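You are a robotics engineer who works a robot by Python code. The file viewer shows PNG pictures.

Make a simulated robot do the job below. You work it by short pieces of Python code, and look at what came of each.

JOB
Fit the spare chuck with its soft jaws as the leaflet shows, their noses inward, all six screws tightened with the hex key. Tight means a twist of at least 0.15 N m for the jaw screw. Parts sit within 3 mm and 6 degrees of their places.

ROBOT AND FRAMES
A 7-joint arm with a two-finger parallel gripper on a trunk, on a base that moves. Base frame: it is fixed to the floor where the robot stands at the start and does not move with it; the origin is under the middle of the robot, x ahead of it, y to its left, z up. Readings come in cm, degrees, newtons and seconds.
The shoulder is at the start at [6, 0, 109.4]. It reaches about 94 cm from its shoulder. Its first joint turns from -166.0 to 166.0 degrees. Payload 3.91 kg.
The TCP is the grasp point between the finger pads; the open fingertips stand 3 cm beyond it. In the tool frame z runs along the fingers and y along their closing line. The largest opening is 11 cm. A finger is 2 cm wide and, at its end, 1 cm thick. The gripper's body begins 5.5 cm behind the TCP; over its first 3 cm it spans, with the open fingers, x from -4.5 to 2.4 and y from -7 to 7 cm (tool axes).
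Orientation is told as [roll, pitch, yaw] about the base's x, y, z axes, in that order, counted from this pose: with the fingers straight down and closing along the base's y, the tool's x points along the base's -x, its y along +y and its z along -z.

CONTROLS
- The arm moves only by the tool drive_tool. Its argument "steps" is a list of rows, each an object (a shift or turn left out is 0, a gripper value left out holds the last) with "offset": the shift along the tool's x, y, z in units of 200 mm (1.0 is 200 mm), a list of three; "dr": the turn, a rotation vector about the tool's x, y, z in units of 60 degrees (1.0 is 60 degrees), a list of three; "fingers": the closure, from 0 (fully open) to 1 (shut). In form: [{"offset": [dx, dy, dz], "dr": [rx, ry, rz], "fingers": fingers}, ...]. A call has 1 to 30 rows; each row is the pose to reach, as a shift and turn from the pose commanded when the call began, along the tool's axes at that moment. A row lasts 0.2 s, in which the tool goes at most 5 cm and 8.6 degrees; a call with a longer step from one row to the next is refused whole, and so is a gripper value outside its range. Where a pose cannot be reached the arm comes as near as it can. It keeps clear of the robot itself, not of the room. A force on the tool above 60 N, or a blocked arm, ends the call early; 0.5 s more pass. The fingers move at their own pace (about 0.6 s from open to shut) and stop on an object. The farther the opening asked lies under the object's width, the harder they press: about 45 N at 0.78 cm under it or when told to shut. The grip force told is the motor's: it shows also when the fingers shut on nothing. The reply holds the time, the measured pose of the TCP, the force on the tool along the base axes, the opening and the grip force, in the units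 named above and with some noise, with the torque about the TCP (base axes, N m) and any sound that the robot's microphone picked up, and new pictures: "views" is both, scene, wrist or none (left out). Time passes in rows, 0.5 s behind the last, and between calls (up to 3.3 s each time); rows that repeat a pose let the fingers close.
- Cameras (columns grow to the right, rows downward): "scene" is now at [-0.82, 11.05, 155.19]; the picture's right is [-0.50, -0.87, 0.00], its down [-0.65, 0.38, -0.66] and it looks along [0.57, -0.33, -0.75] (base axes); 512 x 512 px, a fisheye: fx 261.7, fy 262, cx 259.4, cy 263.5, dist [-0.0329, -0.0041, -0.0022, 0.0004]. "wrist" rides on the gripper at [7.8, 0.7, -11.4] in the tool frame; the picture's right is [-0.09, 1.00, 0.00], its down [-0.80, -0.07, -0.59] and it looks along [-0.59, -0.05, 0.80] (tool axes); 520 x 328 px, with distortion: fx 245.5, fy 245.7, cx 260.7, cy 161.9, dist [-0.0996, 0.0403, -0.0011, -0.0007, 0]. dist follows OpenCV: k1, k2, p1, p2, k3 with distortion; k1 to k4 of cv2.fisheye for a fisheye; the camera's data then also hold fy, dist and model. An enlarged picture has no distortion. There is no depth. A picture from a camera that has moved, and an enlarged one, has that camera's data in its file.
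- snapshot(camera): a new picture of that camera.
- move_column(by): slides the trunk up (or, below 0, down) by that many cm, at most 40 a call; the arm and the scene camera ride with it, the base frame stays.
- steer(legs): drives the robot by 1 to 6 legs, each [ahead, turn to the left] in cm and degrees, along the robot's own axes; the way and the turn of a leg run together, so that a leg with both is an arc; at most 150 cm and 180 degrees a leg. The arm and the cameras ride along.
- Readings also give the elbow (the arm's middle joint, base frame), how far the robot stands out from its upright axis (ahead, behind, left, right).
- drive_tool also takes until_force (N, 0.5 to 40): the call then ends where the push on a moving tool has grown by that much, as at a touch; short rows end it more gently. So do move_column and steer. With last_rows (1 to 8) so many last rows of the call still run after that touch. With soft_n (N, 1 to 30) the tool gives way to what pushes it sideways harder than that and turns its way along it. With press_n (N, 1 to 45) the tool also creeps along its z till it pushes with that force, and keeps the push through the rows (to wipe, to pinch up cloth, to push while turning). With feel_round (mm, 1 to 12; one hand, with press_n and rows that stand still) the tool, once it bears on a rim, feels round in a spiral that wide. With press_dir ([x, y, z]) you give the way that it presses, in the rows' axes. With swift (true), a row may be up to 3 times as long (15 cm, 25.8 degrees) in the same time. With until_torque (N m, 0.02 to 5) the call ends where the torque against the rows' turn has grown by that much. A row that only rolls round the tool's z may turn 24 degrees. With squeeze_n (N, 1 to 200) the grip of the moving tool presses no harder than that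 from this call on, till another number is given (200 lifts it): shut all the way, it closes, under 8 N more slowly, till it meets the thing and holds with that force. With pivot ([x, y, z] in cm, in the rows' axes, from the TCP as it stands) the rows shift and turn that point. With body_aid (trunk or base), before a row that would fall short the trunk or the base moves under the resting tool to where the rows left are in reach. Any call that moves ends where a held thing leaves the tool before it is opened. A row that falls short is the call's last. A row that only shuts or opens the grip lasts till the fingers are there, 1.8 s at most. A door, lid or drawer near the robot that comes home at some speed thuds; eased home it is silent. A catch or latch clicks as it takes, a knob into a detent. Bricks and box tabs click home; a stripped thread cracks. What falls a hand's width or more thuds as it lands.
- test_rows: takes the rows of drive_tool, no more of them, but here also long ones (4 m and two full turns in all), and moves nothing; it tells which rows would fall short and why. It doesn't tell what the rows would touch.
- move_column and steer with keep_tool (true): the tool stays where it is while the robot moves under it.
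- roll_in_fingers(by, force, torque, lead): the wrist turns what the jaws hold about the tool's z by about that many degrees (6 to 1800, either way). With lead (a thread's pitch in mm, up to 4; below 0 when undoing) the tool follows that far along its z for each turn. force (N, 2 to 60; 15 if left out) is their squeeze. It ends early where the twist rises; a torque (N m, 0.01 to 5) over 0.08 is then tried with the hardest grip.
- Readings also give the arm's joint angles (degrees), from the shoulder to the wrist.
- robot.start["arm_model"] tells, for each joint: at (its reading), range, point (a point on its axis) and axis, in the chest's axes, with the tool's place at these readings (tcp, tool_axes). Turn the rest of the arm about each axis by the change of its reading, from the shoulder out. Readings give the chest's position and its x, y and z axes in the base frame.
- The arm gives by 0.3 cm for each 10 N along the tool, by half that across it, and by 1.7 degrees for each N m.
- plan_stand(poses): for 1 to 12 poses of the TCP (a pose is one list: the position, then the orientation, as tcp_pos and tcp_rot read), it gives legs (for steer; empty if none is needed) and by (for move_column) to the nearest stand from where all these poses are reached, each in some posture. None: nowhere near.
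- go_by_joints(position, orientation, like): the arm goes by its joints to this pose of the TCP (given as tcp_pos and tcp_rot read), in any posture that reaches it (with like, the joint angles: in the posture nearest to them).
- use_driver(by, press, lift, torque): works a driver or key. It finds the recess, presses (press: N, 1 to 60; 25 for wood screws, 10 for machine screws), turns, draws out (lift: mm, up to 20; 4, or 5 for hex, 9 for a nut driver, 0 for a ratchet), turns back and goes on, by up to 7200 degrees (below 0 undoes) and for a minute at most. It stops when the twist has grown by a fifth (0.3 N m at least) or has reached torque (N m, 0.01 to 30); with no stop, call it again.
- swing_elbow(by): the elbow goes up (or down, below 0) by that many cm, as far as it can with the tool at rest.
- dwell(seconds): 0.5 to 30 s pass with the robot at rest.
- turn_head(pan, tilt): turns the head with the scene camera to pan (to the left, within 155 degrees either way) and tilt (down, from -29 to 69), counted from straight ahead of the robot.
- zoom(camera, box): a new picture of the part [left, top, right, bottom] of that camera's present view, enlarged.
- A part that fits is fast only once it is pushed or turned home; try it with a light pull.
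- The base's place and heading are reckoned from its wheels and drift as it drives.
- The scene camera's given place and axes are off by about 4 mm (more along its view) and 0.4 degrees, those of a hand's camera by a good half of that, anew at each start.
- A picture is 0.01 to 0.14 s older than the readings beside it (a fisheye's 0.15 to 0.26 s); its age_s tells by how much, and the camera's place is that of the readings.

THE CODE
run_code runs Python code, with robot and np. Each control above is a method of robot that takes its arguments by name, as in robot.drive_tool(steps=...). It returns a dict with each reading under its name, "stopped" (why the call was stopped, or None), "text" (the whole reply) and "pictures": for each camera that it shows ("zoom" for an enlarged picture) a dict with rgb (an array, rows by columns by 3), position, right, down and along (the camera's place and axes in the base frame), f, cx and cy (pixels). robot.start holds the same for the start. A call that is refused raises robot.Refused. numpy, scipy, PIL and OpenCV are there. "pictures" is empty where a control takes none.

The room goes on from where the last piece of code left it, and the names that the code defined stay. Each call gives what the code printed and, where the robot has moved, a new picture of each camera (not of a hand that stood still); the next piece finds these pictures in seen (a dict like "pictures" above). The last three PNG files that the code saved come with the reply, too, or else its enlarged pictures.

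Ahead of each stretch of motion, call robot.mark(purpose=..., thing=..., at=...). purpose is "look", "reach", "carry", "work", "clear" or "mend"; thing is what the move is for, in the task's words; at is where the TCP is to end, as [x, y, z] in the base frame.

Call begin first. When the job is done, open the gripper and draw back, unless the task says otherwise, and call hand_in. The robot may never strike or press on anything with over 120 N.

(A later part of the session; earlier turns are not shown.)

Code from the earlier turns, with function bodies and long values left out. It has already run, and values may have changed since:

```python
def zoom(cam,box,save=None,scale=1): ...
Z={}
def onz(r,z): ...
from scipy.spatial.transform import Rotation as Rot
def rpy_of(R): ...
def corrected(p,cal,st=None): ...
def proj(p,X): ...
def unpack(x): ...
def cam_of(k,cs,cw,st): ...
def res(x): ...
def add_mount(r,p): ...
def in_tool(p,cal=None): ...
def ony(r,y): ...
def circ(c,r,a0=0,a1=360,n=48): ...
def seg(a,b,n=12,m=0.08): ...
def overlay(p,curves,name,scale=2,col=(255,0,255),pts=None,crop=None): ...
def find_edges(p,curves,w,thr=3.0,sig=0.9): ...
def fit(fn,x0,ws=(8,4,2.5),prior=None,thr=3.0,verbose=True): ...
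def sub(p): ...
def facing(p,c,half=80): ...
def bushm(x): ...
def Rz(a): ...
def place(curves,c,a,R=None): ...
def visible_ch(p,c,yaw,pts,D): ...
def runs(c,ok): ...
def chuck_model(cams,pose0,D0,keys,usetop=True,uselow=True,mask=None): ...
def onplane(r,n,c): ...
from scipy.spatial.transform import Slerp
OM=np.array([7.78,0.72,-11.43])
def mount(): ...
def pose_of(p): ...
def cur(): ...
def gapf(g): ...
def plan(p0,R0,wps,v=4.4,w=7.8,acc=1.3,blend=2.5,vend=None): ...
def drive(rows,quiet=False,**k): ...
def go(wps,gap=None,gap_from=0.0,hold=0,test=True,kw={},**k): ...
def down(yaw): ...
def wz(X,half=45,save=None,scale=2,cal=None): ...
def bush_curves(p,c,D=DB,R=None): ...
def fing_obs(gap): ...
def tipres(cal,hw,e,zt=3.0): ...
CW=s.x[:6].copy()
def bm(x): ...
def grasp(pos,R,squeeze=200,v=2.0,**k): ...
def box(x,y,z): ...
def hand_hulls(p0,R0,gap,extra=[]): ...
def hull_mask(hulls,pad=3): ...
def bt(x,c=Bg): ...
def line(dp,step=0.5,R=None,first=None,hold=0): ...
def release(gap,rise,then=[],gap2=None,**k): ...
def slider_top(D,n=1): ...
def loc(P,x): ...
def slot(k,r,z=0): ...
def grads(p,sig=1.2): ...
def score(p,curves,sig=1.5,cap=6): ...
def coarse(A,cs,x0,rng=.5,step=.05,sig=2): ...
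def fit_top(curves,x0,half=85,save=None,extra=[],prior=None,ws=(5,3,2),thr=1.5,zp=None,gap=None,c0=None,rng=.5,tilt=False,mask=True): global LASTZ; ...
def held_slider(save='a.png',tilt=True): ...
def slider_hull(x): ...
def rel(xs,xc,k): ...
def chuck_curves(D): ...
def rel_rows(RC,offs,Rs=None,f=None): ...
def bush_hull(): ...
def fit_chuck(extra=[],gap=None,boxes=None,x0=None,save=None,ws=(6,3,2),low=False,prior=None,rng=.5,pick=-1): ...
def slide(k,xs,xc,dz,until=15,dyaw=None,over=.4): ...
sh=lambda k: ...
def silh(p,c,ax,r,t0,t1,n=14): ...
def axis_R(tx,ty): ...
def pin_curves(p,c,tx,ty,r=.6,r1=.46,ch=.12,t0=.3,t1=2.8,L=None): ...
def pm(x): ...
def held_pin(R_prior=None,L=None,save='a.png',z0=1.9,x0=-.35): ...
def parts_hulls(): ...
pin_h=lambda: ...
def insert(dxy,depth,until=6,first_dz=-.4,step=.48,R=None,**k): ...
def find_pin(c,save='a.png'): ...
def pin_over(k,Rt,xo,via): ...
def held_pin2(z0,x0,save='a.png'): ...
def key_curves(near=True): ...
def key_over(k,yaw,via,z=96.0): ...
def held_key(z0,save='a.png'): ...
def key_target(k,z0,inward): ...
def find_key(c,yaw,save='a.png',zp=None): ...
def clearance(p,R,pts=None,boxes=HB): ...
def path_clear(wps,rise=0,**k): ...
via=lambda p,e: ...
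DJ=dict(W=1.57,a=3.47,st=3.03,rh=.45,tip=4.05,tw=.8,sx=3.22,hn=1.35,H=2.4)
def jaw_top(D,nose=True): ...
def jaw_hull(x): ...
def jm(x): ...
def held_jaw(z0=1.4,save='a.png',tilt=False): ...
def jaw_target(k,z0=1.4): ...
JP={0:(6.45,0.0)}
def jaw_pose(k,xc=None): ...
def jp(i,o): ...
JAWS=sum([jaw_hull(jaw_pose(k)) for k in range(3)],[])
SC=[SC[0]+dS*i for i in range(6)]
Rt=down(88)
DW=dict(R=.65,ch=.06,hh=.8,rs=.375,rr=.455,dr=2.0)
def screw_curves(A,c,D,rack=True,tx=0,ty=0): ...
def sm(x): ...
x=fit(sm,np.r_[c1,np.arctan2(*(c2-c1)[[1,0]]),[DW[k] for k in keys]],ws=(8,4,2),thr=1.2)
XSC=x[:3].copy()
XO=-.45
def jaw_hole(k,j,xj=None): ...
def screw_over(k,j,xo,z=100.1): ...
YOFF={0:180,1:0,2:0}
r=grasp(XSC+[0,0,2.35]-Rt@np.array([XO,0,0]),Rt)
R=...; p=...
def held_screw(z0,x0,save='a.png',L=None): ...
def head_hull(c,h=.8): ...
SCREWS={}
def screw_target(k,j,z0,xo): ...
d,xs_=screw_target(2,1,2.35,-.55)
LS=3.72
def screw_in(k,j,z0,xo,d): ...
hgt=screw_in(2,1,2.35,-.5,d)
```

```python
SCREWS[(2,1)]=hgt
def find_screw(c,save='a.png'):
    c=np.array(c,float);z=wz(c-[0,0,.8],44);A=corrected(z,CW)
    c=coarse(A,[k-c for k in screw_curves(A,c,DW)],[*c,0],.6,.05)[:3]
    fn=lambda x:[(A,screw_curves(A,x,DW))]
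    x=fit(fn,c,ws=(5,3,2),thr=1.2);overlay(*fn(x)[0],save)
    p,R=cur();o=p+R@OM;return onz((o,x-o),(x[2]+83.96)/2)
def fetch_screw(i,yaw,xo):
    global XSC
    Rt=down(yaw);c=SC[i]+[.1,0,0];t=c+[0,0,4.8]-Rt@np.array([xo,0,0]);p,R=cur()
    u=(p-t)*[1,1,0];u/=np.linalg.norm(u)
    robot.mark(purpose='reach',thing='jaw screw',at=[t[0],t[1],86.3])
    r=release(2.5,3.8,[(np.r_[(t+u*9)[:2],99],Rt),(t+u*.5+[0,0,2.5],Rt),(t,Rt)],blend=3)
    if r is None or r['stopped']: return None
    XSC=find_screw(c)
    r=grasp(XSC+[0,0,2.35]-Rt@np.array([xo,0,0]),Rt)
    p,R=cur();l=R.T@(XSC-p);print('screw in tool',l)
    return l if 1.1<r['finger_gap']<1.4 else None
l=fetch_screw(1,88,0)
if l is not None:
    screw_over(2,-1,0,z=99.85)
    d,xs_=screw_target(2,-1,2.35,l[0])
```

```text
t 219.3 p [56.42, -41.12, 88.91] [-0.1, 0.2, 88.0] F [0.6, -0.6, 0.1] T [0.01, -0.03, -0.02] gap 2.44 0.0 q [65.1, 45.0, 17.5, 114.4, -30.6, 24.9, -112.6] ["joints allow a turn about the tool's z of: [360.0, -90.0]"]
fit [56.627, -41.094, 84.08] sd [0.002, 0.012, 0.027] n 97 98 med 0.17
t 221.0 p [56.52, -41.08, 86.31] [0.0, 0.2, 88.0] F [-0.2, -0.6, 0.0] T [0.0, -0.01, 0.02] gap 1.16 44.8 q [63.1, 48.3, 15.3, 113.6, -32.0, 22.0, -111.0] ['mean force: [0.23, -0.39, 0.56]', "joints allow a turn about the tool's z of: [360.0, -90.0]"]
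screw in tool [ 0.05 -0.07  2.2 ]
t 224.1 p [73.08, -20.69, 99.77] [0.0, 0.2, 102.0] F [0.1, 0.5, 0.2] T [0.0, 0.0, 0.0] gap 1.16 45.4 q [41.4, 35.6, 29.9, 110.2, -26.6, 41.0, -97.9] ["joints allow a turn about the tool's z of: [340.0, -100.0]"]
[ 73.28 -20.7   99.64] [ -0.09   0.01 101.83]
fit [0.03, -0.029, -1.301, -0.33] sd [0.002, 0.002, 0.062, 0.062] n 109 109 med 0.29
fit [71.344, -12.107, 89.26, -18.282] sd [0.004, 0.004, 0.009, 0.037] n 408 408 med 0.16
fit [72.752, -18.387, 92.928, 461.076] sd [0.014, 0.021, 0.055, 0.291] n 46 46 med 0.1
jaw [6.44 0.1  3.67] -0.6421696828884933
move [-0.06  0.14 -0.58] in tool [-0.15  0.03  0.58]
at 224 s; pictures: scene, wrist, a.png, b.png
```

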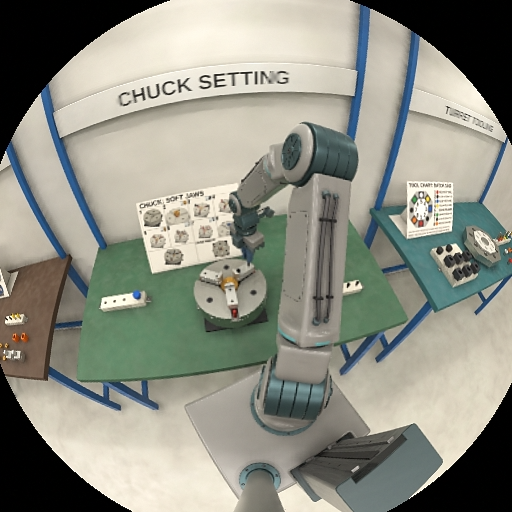

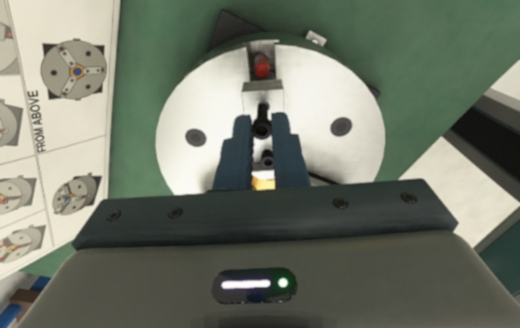

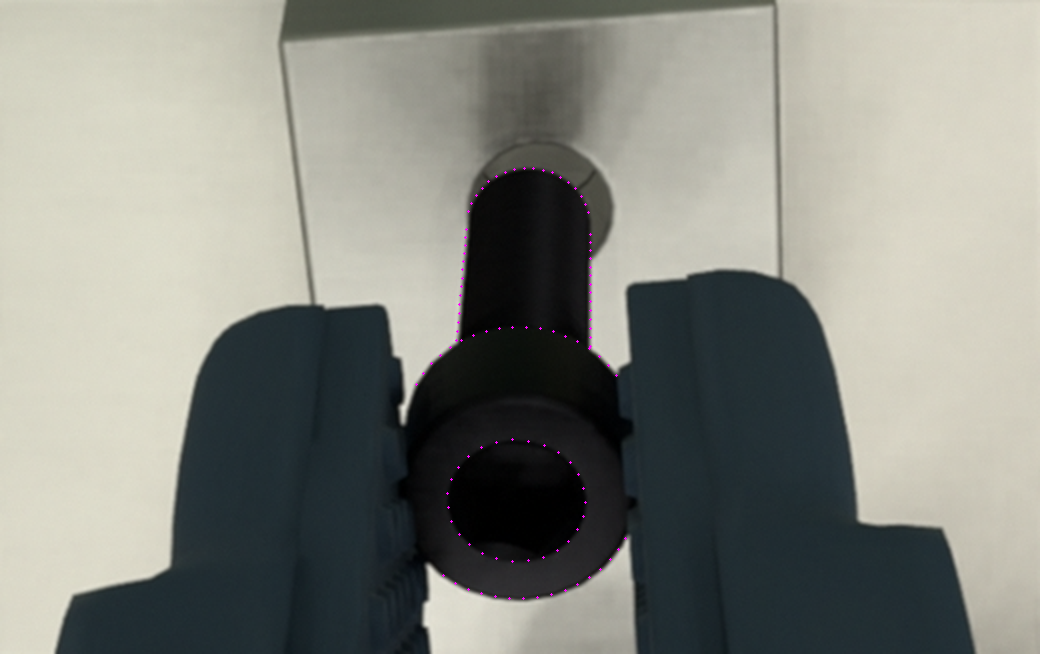

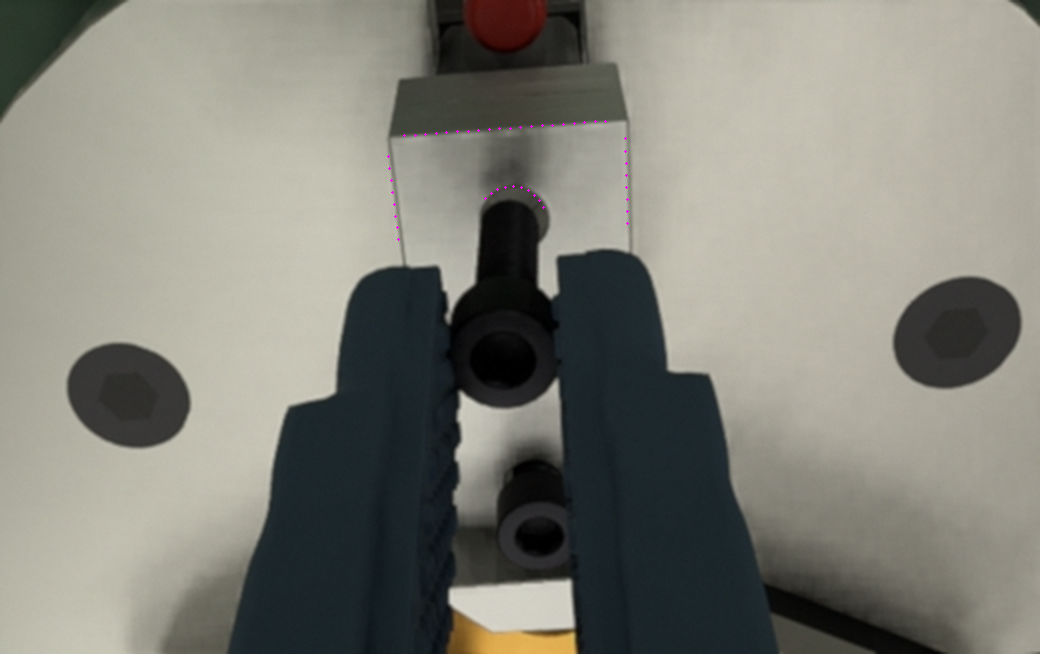

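```python
hgt=screw_in(2,-1,2.3,0.03,d)
```

```text
t 224.8 p [72.98, -20.47, 99.63] [0.0, 0.2, 102.0] F [0.2, 0.3, -0.2] T [0.0, 0.02, 0.0] gap 1.16 45.2 q [41.1, 35.6, 29.8, 110.6, -26.7, 40.6, -97.5] ["joints allow a turn about the tool's z of: [340.0, -100.0]"]
fit [0.057, -0.027, -1.319, -0.432] sd [0.002, 0.002, 0.067, 0.066] n 107 109 med 0.25
fit [71.266, -11.976, 89.414, -18.246] sd [0.004, 0.003, 0.009, 0.036] n 406 406 med 0.16
fit [72.662, -18.395, 93.453, 461.097] sd [0.015, 0.018, 0.049, 0.335] n 54 54 med 0.2
jaw [6.57 0.06 4.04] -0.657503018950365
move [ 0.06 -0.13 -0.27] in tool [ 0.14 -0.03  0.27]
t 227.4 p [72.89, -20.5, 96.82] [-0.1, 0.3, 102.0] F [-1.5, 0.3, 1.2] T [0.02, -0.01, -0.02] gap 1.16 44.6 q [39.6, 38.4, 27.7, 110.9, -28.7, 37.4, -96.0] ["joints allow a turn about the tool's z of: [340.0, -100.0]", "stopped in row 10: the force on the tool changed by as much as was asked; the commanded pose now lies on the row's line, as far along as the tool got"]
went [ 0.14 -0.16 -2.63] at [ 73.2  -20.49  96.99] [ -0.18   0.1  101.95]
fit [0.058, -0.027, -2.368, -0.332] sd [0.002, 0.002, 0.1, 0.103] n 91 109 med 0.38
fit [71.365, -12.092, 89.47, -18.165] sd [0.004, 0.003, 0.008, 0.036] n 364 364 med 0.17
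head top above jaw 1.42 off axis [ 0.   -0.03]
at 227 s; pictures: scene, wrist, b.png, a.png
```

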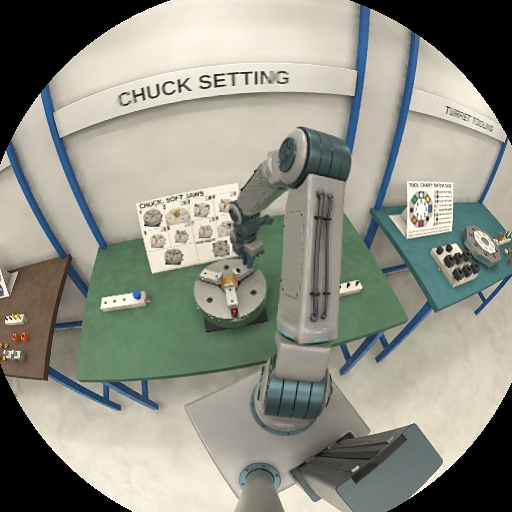

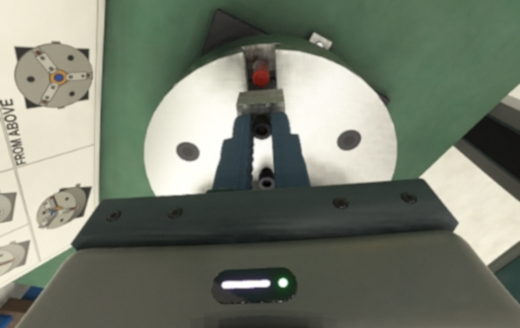

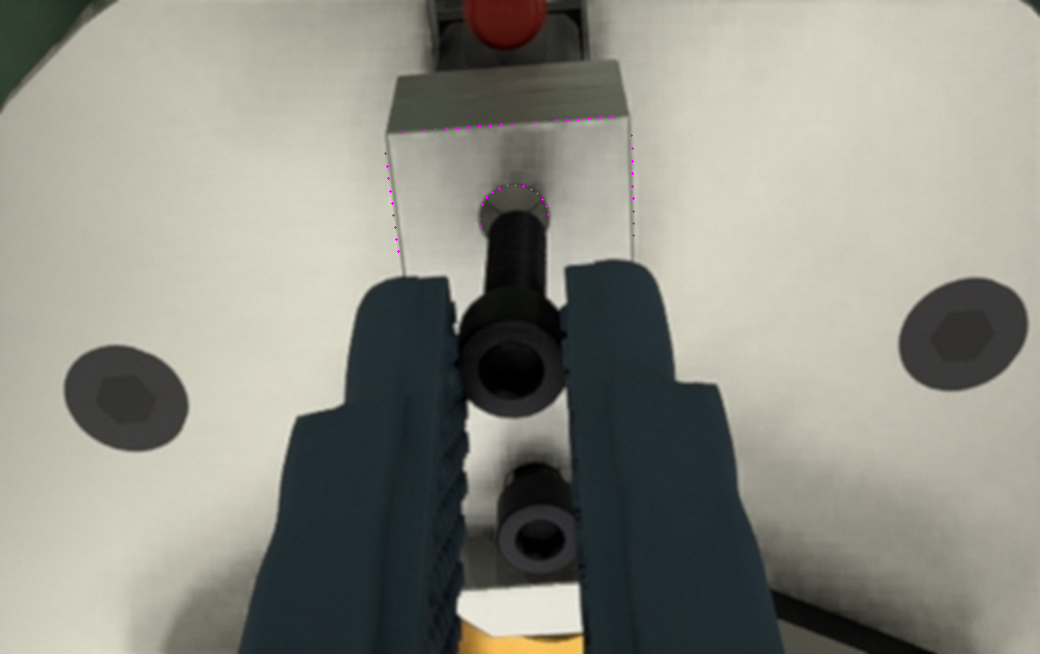

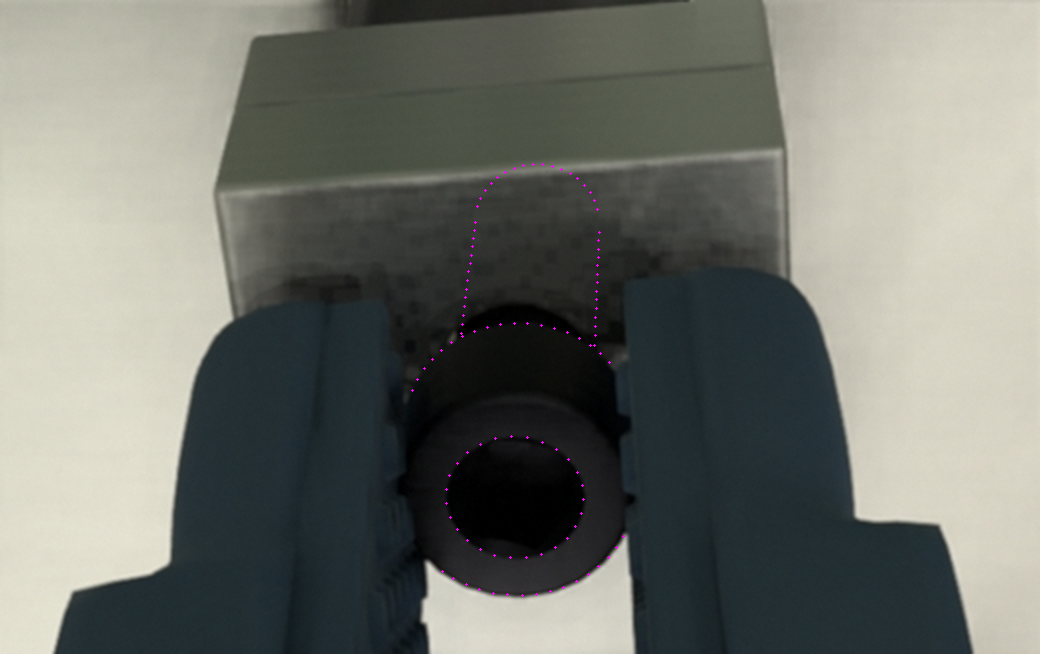

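```python
SCREWS[(2,-1)]=hgt
def screw_target(k,j,z0,xo):
    x,top,ax,tip=held_screw(z0,xo,L=LS);p,R=cur()
    hl=[np.r_[circ(top,.7,n=12),circ(top+ax*.8,.7,n=12)],np.r_[circ(top,.45,n=12),circ(tip,.45,n=12)]]+[head_hull(jaw_hole(*kj)+[0,0,1.6]) for kj in SCREWS]
    xc=fit_chuck(parts_hulls()+JAWS+hl)
    j0=jaw_pose(k,xc);j0[2]+=.03;cs=jaw_top(DJ)[:5]
    if YOFF[k]: hl=hl+place([np.r_[box((3.0,3.3),(-1.65,1.65),(1.4,0)),box((4.1,),(-.85,.85),(1.4,0))]],j0[:3],j0[3])
    z=wz(j0[:3]-Rz(j0[3])@np.array([.5,0,0]),90);A=corrected(z,CW);mk=hull_mask(hand_hulls(p,R,1.2,hl),pad=2)
    sel=[(i,a,b) for i,c in enumerate(place(cs,j0[:3],j0[3])) for a,b in runs(c,mk(A,c))]
    fn=lambda y:(lambda al:[(A,[al[i][a:b] for i,a,b in sel])])(place(cs,[y[0],y[1],j0[2]],y[2]))
    y=fit(fn,j0[[0,1,3]],ws=(6,3,2),thr=1.5);overlay(*fn(y)[0],'b.png');xj=np.array([y[0],y[1],j0[2],y[2]])
    print('jaw',Rz(-xc[3]-60-120*k)@(xj[:3]-xc[:3]),xj[3]-j0[3])
    d=jaw_hole(k,j,xj)-tip;print('move',d,'in tool',R.T@d);return d,x
l=fetch_screw(2,42,.45)
if l is not None:
    screw_over(0,1,.45,z=99.85)
    d,xs_=screw_target(0,1,(l[2]+2.35)/2,l[0])
```

```text
t 231.5 p [55.43, -44.56, 88.73] [0.2, 0.3, 41.7] F [-0.6, 0.0, -0.4] T [0.01, 0.0, 0.01] gap 2.47 0.1 q [62.4, 46.0, 10.1, 109.7, -17.5, 26.0, -81.5] ["joints allow a turn about the tool's z of: [320.0, -130.0]"]
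fit [55.336, -44.996, 83.93] sd [0.009, 0.007, 0.026] n 94 98 med 0.14
t 233.1 p [55.57, -44.72, 86.37] [0.3, 0.3, 42.1] F [0.8, 0.2, -0.7] T [-0.01, 0.0, 0.03] gap 1.14 44.5 q [61.4, 49.1, 9.2, 108.7, -18.2, 24.0, -81.0] ['mean force: [-0.03, -0.04, 0.22]', "joints allow a turn about the tool's z of: [320.0, -130.0]"]
screw in tool [ 0.63 -0.06  2.42]
t 236.7 p [74.79, -9.25, 100.55] [-0.3, -0.1, 41.8] F [1.9, 0.5, 17.1] T [-0.11, 0.01, 0.02] gap 1.14 44.8 q [17.8, 31.5, 17.1, 111.3, -14.3, 39.0, -33.9] ["joints allow a turn about the tool's z of: [270.0, -180.0]"]
[ 75.    -9.21 100.83] [-0.38 -0.3  41.77]
fit [0.357, -0.036, 0.378, 5.049] sd [0.005, 0.005, 0.107, 0.178] n 56 109 med 0.33
fit [71.489, -12.282, 89.514, -18.109] sd [0.006, 0.005, 0.007, 0.042] n 309 309 med 0.14
fit [76.242, -7.914, 221.564] sd [0.007, 0.006, 0.151] n 49 50 med 0.2
jaw [6.45 0.08 3.83] -0.3267765140020913
move [ 0.02  0.35 -1.39] in tool [-0.24  0.26  1.39]
at 237 s; pictures: scene, wrist, a.png, b.png
```

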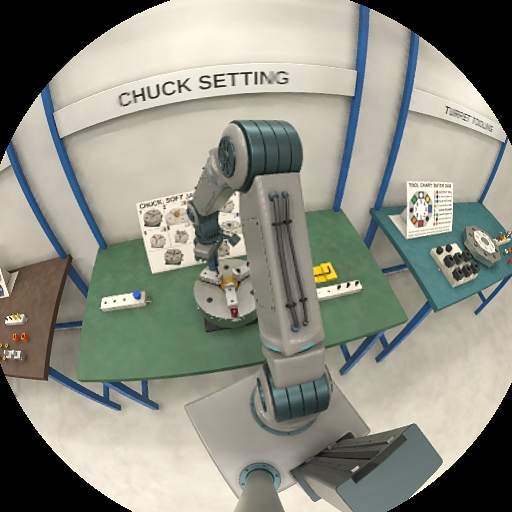

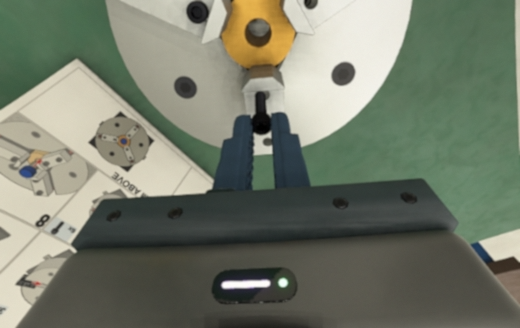

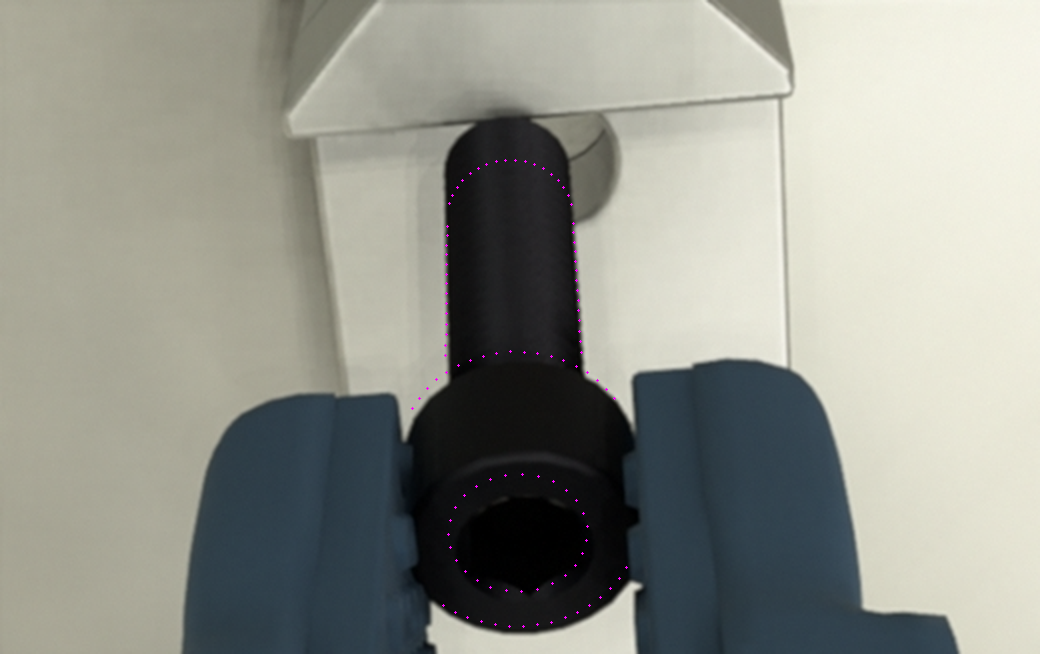

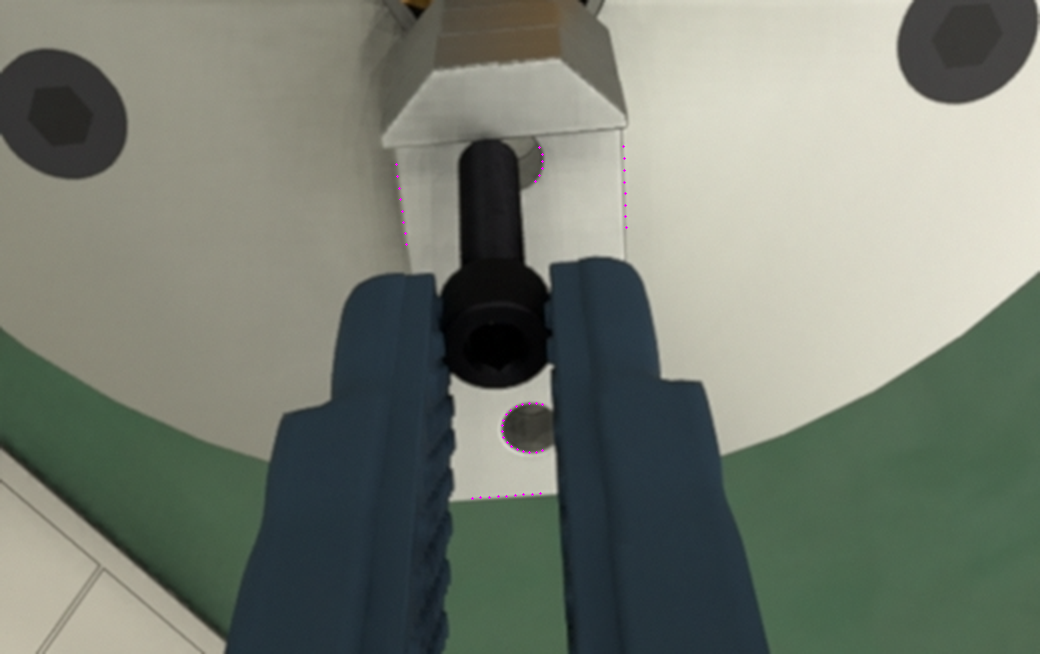

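```python
robot.mark(purpose='mend',thing='jaw screw',at=[75.3,-8.8,101.2])
p0,R0=cur()
r=drive(rel_rows(R0,[np.array([0,0,.7]),np.array([0,0,1.35])]))
def held_screw_free(x0,save='a.png'):
    p,R=cur();z=wz(p+R@np.array([x0[0]+.3,0,4.2]),44);A=corrected(z,CW)
    mk=hull_mask([h@R.T+p for sg in(-1,1) for h in [box((-1.0,1.0),(sg*.6,sg*1.6),(-3,3.03))]],pad=1)
    def cv_(x):
        cc=p+R@np.array(x[:3]);ax=Rot.from_rotvec(R@np.radians([x[3],x[4],0])).apply(R[:,2])
        rv=np.cross([0,0,-1.],ax);rv=rv/np.linalg.norm(rv)*np.arccos(-ax[2]) if np.linalg.norm(rv)>1e-9 else rv*0;tx,ty=np.degrees(rv[:2])
        a0,a1=facing(A,cc,75)
        k=screw_curves(A,cc,DW,False,tx,ty)+place([circ((0,0,-LS+.08),.4,a0,a1,18),circ((0,0,0),.59,a0,a1,18)],cc,0,axis_R(tx,ty))+silh(A,cc,ax,.4,1.7,LS-.2,14)
        return k,cc,ax
    best=max((score(A,cv_([x0[0]+dx,-.02,x0[1]+dz,0,b])[0],2),dx,dz,b) for dx in np.arange(-.4,.41,.04) for dz in (-.3,-.15,0,.15) for b in np.arange(0,18,1.))
    print(best);xi=np.array([x0[0]+best[1],-.02,x0[1]+best[2],0,best[3]])
    sel=[(i,a,b) for i,k in enumerate(cv_(xi)[0]) for a,b in runs(k,mk(A,k))]
    fn=lambda y:(lambda al:[(A,[al[i][a:b] for i,a,b in sel])])(cv_(y)[0])
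    x=fit(fn,xi,ws=(5,3,2),thr=.8);overlay(*fn(x)[0],save)
    _,cc,ax=cv_(x);return x,cc,ax,cc+ax*LS
x,top,ax,tip=held_screw_free((.4,2.4));p,R=cur();print(p,rpy_of(R),R.T@(tip-p))
zoom('scene',[186,235,256,305],'b.png',2);
```

```text
t 237.7 p [74.56, -9.35, 101.38] [-0.1, -0.1, 41.6] F [-0.4, 1.1, 0.7] T [0.01, 0.0, 0.0] gap 1.14 44.3 q [18.3, 30.4, 17.6, 111.6, -13.7, 39.8, -34.5] ["joints allow a turn about the tool's z of: [270.0, -180.0]"]
(np.float64(695.8064455041011), np.float64(-0.16000000000000014), 0, np.float64(12.0))
fit [0.261, -0.01, 2.367, 0.657, 11.951] sd [0.015, 0.002, 0.028, 0.073, 0.116] n 124 128 med 0.4
[ 74.8   -9.32 101.5 ] [-0.18 -0.26 41.7 ] [ 1.03 -0.05  6.01]
at 238 s; pictures: scene, wrist, a.png, b.png
```

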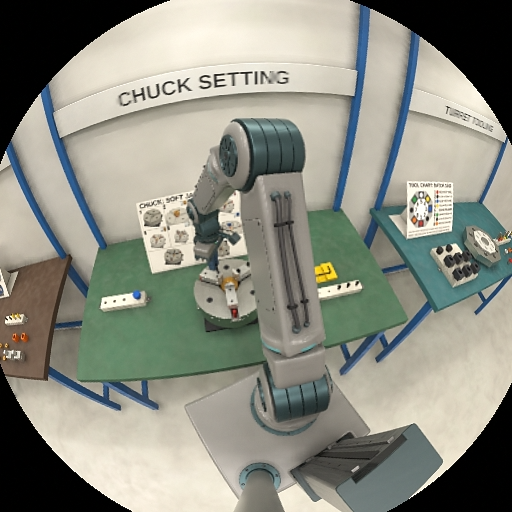

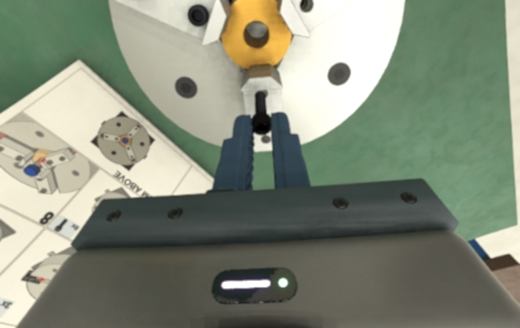

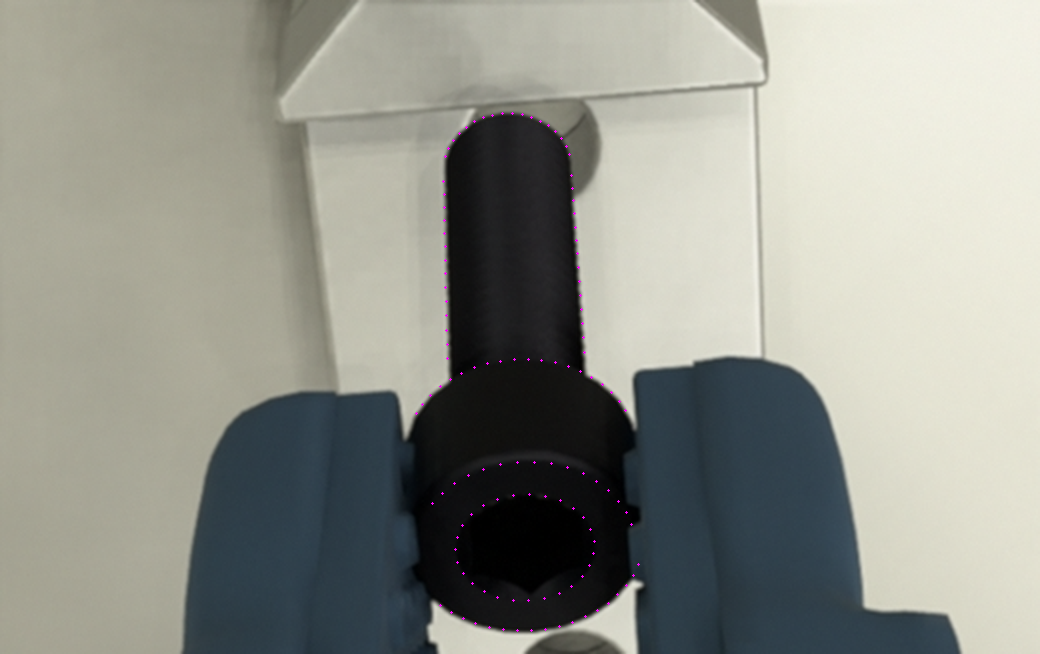

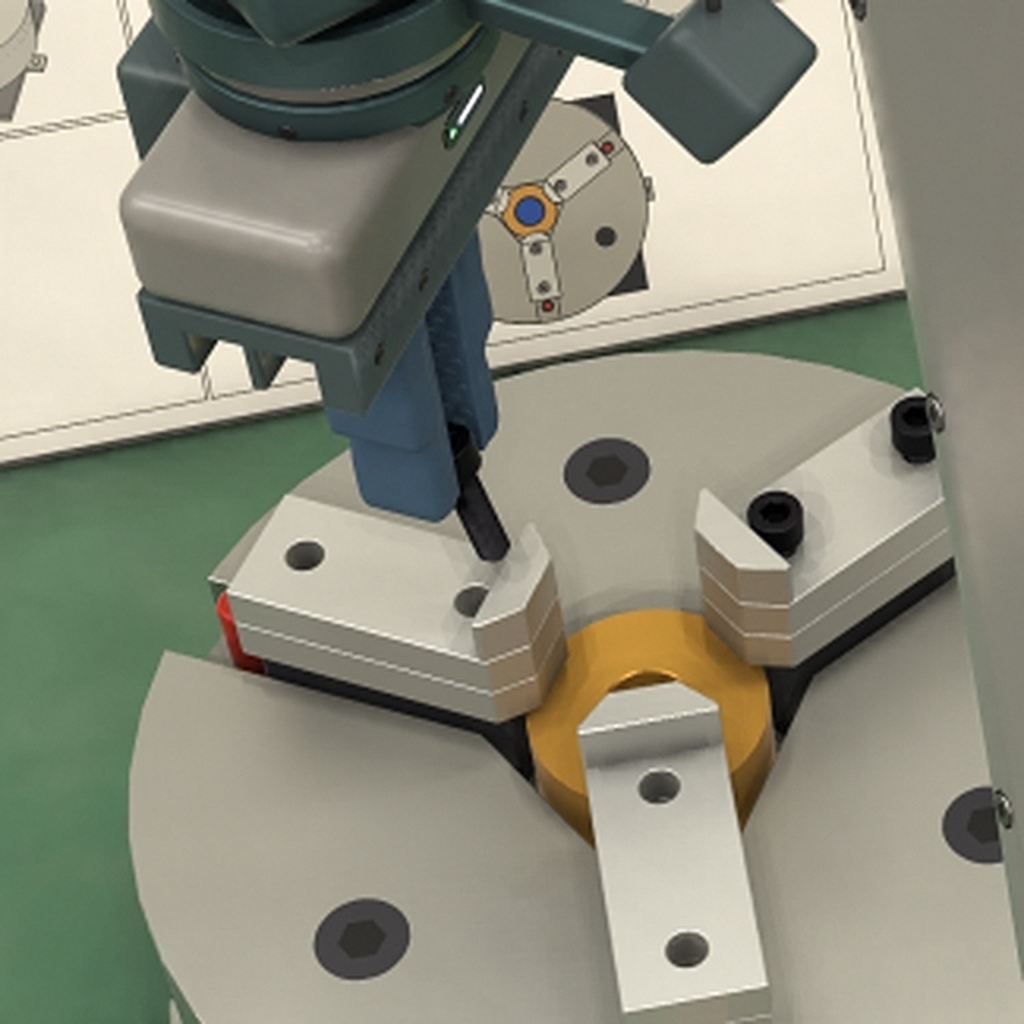

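```python
def screw_target_free(k,j,x0):
    x,top,ax,tip=held_screw_free(x0);p,R=cur()
    hl=[np.r_[circ(top,.7,n=12),circ(top+ax*.8,.7,n=12)],np.r_[circ(top,.45,n=12),circ(tip,.45,n=12)]]+[head_hull(jaw_hole(*kj)+[0,0,1.6]) for kj in SCREWS]
    xc=fit_chuck(parts_hulls()+JAWS+hl,save='b.png')
    h=jaw_hole(k,j,jaw_pose(k,xc))+[0,0,.03];print('axis',ax,'move',h-tip);return x,top,ax,tip,h
JP[0]=(6.45,.07)
x,top,ax,tip,h=screw_target_free(0,1,(.4,2.4))
p0,R0=cur()
rv=np.cross(ax,[0,0,-1.]);Rr=Rot.from_rotvec(rv/np.linalg.norm(rv)*np.arccos(-ax[2])).as_matrix();R1=Rr@R0
pt=lambda t:t+Rr@(p0-tip)
r=go([(pt(np.r_[h[:2],tip[2]-.3]),R1),(pt(h+[0,0,.45]),R1)],v=2.5,blend=.8,hold=1)
x,top,ax,tip,h=screw_target_free(0,1,(.4,2.4))
```

```text
(np.float64(698.1375754627614), np.float64(-0.16000000000000014), 0, np.float64(12.0))
fit [0.261, -0.01, 2.366, 0.658, 11.946] sd [0.016, 0.002, 0.029, 0.073, 0.121] n 123 128 med 0.44
fit [71.55, -12.355, 89.479, -18.109] sd [0.006, 0.005, 0.008, 0.044] n 309 309 med 0.14
axis [-0.14 -0.15 -0.98] move [ 0.57  0.58 -2.18]
t 239.0 p [74.27, -9.53, 99.73] [0.8, -11.7, 41.5] F [-0.8, 0.3, 0.2] T [-0.01, -0.02, 0.03] gap 1.14 45.1 q [28.9, 30.9, 24.5, 117.7, -6.4, 26.9, -44.7] ["joints allow a turn about the tool's z of: [280.0, -180.0]"]
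(np.float64(666.5421064818349), np.float64(-0.2400000000000001), 0.15, np.float64(11.0))
fit [0.252, -0.01, 2.392, 0.726, 10.921] sd [0.013, 0.002, 0.024, 0.077, 0.2] n 113 128 med 0.33
fit [71.509, -12.197, 89.407, -18.081] sd [0.006, 0.006, 0.007, 0.04] n 288 288 med 0.13
axis [ 0.01  0.01 -1.  ] move [ 0.07 -0.03 -0.43]
at 239 s; pictures: scene, wrist, a.png, b.png
```

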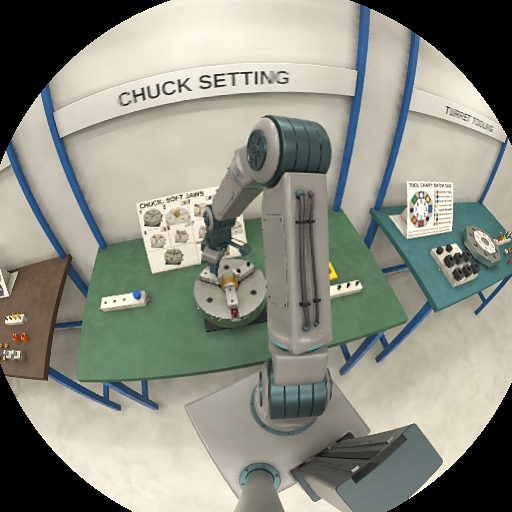

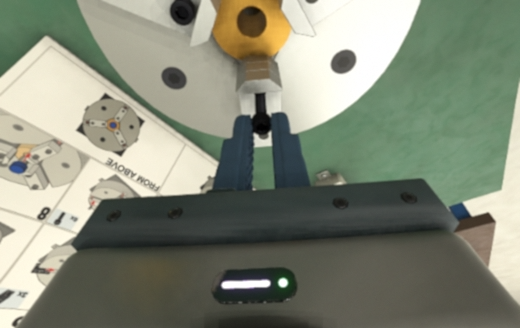

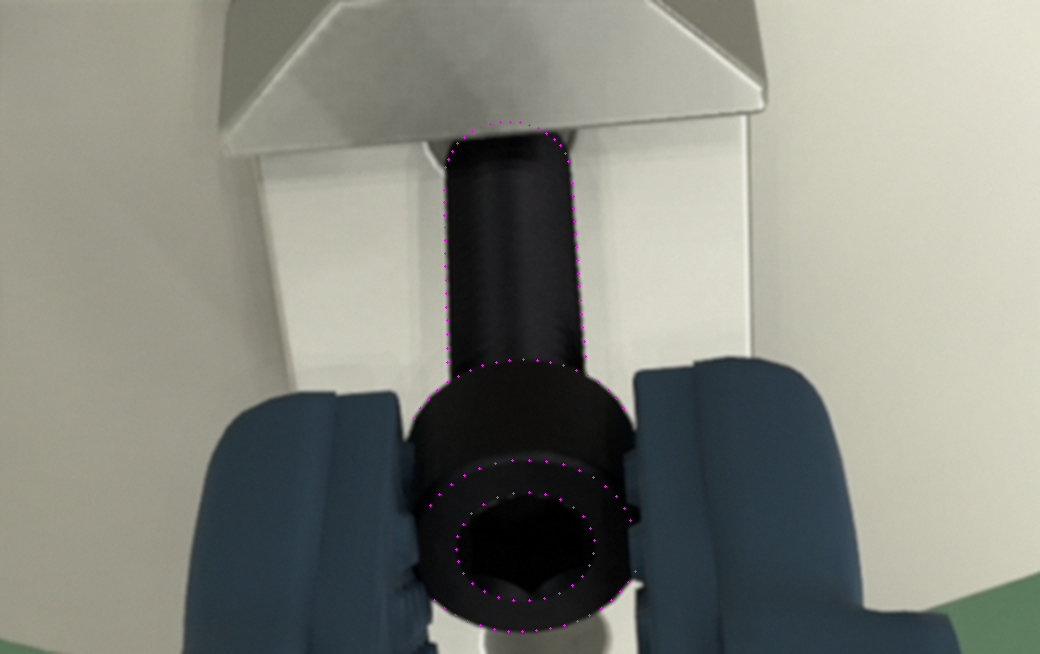

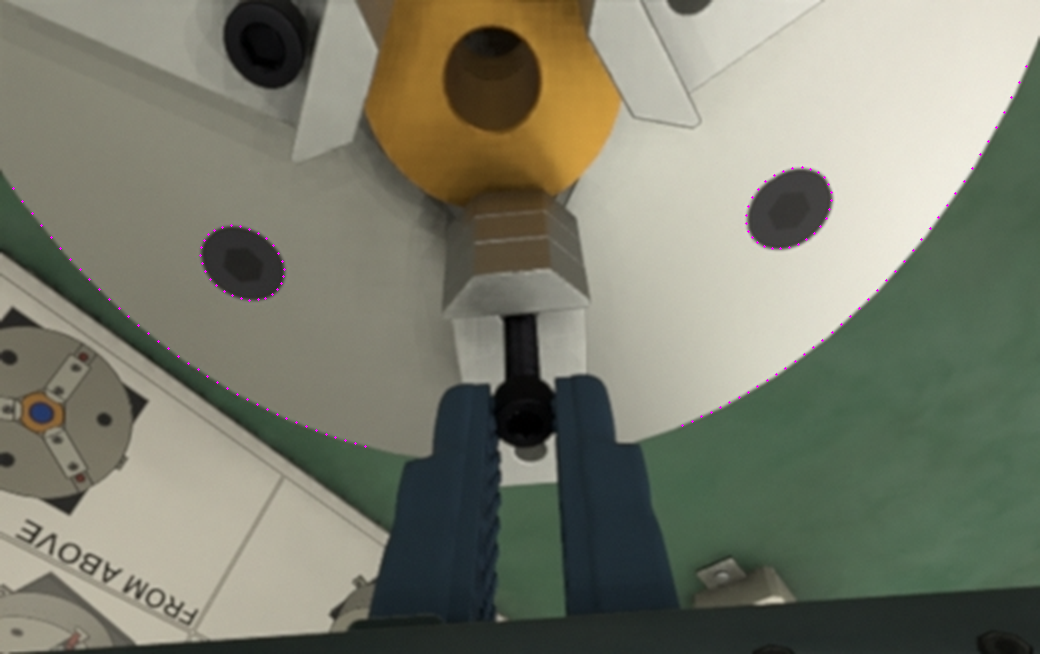

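```python
import inspect
p,R=cur(); print(p, rpy_of(R))
print(SCREWS)
```

```text
[74.34 -9.49 99.78] [  0.68 -11.82  41.63]
{(2, 1): np.float64(1.358448896154866), (2, -1): np.float64(1.4186536439882618)}
at 239 s; pictures: none, as the robot has not moved
```

```python
x,top,ax,tip,h=screw_target_free(0,1,(0.26,2.37));print(x,top,tip,h)
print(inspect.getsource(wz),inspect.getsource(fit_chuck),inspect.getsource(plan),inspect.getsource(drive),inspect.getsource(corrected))
```

```text
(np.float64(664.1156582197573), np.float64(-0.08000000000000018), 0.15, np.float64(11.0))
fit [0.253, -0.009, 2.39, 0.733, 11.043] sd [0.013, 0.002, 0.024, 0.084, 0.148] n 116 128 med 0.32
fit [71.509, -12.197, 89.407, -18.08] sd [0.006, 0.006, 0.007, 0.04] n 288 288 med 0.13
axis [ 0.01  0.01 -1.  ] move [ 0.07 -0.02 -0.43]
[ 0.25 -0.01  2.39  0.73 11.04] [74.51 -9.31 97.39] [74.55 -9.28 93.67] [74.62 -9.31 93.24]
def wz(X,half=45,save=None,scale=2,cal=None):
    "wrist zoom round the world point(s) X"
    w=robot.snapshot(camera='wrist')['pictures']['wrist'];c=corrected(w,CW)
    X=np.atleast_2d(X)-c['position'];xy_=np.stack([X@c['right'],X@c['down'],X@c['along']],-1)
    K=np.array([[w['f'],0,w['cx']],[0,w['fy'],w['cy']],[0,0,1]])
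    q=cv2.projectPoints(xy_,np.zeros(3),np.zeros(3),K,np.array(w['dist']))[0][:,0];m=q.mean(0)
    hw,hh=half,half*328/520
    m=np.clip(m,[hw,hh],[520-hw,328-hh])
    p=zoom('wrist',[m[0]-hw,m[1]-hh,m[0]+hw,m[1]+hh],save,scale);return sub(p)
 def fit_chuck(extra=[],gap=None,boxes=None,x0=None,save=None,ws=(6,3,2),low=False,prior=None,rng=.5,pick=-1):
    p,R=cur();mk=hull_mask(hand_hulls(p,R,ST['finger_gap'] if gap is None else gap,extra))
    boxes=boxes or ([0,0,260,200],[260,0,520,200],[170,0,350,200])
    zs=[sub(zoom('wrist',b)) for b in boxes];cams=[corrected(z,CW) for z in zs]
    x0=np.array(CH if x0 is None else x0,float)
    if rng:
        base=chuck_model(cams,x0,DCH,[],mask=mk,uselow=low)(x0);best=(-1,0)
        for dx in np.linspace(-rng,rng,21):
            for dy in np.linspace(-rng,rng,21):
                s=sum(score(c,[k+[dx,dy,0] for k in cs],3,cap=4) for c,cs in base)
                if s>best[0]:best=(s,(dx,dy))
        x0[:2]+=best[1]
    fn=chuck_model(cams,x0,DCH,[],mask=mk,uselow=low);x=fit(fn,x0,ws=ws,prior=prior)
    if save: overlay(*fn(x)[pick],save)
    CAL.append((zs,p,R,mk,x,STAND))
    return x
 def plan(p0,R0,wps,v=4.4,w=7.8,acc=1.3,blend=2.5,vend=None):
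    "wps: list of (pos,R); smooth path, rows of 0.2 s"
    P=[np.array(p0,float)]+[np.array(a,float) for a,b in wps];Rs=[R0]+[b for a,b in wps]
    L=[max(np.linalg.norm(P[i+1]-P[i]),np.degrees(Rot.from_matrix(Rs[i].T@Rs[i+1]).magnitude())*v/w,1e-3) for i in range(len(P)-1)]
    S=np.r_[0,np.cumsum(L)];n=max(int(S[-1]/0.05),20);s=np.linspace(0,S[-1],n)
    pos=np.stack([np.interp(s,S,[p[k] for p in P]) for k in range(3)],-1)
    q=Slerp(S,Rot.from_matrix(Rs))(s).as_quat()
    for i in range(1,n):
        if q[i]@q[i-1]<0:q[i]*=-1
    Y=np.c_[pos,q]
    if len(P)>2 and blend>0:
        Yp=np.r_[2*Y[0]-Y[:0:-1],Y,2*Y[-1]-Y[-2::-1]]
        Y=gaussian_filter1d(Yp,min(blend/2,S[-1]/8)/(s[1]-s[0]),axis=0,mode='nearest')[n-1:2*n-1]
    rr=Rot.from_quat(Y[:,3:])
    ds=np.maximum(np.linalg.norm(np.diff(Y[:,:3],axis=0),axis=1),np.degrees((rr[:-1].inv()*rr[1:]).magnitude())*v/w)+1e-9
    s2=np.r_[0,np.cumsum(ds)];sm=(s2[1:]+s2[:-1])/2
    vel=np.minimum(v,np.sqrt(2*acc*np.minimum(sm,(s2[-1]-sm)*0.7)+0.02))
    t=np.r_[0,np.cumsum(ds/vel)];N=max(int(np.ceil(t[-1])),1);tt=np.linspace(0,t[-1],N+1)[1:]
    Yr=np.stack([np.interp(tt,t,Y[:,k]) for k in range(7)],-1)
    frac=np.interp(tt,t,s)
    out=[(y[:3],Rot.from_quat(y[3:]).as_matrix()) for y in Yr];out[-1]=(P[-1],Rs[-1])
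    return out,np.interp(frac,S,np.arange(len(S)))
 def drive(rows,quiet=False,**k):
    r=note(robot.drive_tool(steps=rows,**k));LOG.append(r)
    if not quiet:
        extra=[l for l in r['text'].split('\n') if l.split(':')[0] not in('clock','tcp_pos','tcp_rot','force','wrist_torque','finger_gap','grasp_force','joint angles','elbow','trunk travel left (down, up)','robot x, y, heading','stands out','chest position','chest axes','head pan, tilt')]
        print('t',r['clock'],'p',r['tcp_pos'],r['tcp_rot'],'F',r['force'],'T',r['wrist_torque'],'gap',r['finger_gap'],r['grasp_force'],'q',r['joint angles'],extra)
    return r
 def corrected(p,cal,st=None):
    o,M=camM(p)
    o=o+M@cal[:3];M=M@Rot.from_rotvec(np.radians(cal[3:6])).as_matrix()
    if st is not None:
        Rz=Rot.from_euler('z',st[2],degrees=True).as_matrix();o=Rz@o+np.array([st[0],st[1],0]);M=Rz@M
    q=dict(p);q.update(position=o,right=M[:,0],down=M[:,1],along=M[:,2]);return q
at 239 s; pictures: a.png, b.png
```

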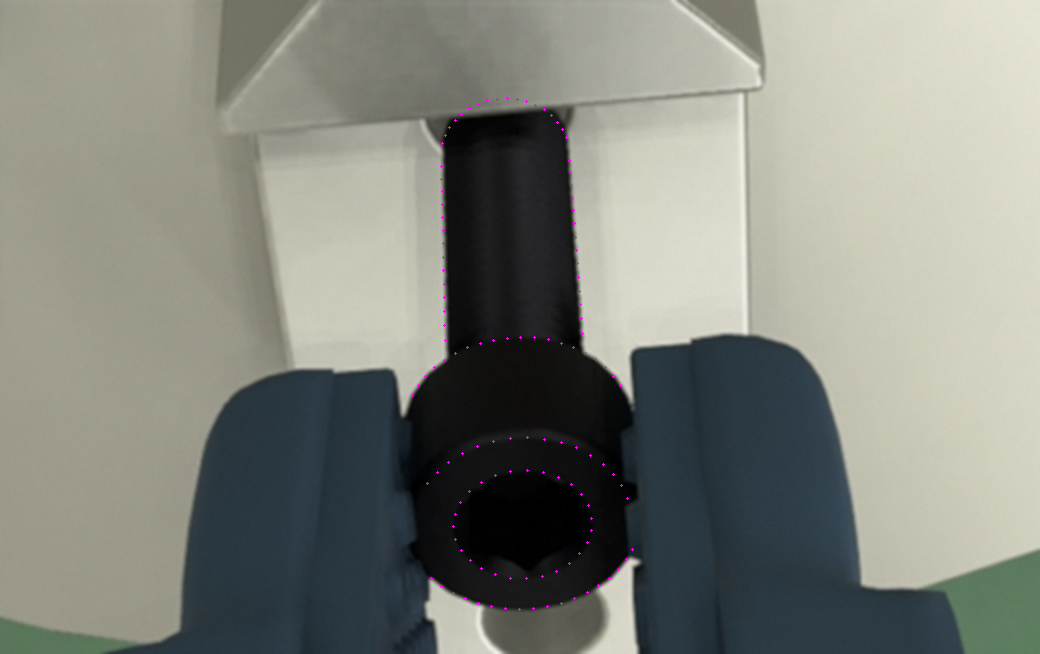

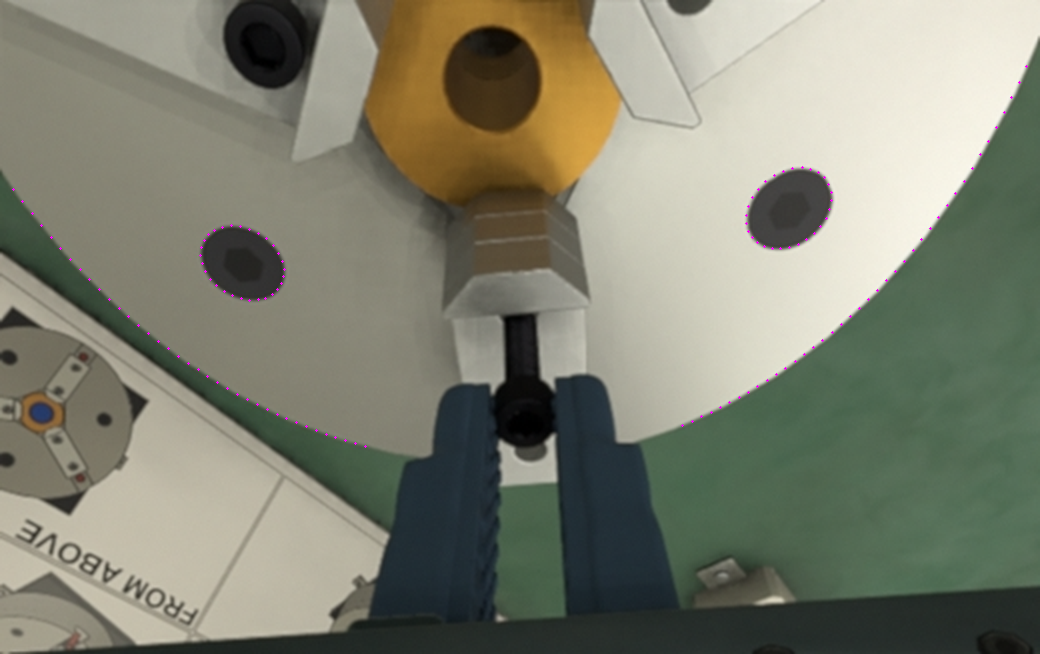

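```python
p,R=cur()
robot.mark(purpose='carry',thing='jaw screw',at=[p[0]+.08,p[1],p[2]-2.85])
r=insert((0.085,-0.015),0.43+2.4+0.55,until=5,first_dz=0,step=.4)
z=wz(cur()[0]+cur()[1]@np.array([.4,0,3.5]),60,'a.png')
```

```text
t 241.5 p [74.37, -9.57, 96.88] [0.8, -11.6, 41.5] F [0.4, -0.2, 0.8] T [-0.05, -0.02, 0.0] gap 1.14 45.1 q [27.3, 34.4, 22.7, 117.9, -7.8, 23.2, -44.0] ["joints allow a turn about the tool's z of: [280.0, -180.0]", "stopped in row 10: the force on the tool changed by as much as was asked; the commanded pose now lies on the row's line, as far along as the tool got"]
went [-0.02 -0.1  -2.75] at [74.32 -9.59 97.03] [  0.7  -11.76  41.67]
at 242 s; pictures: scene, wrist, a.png
```

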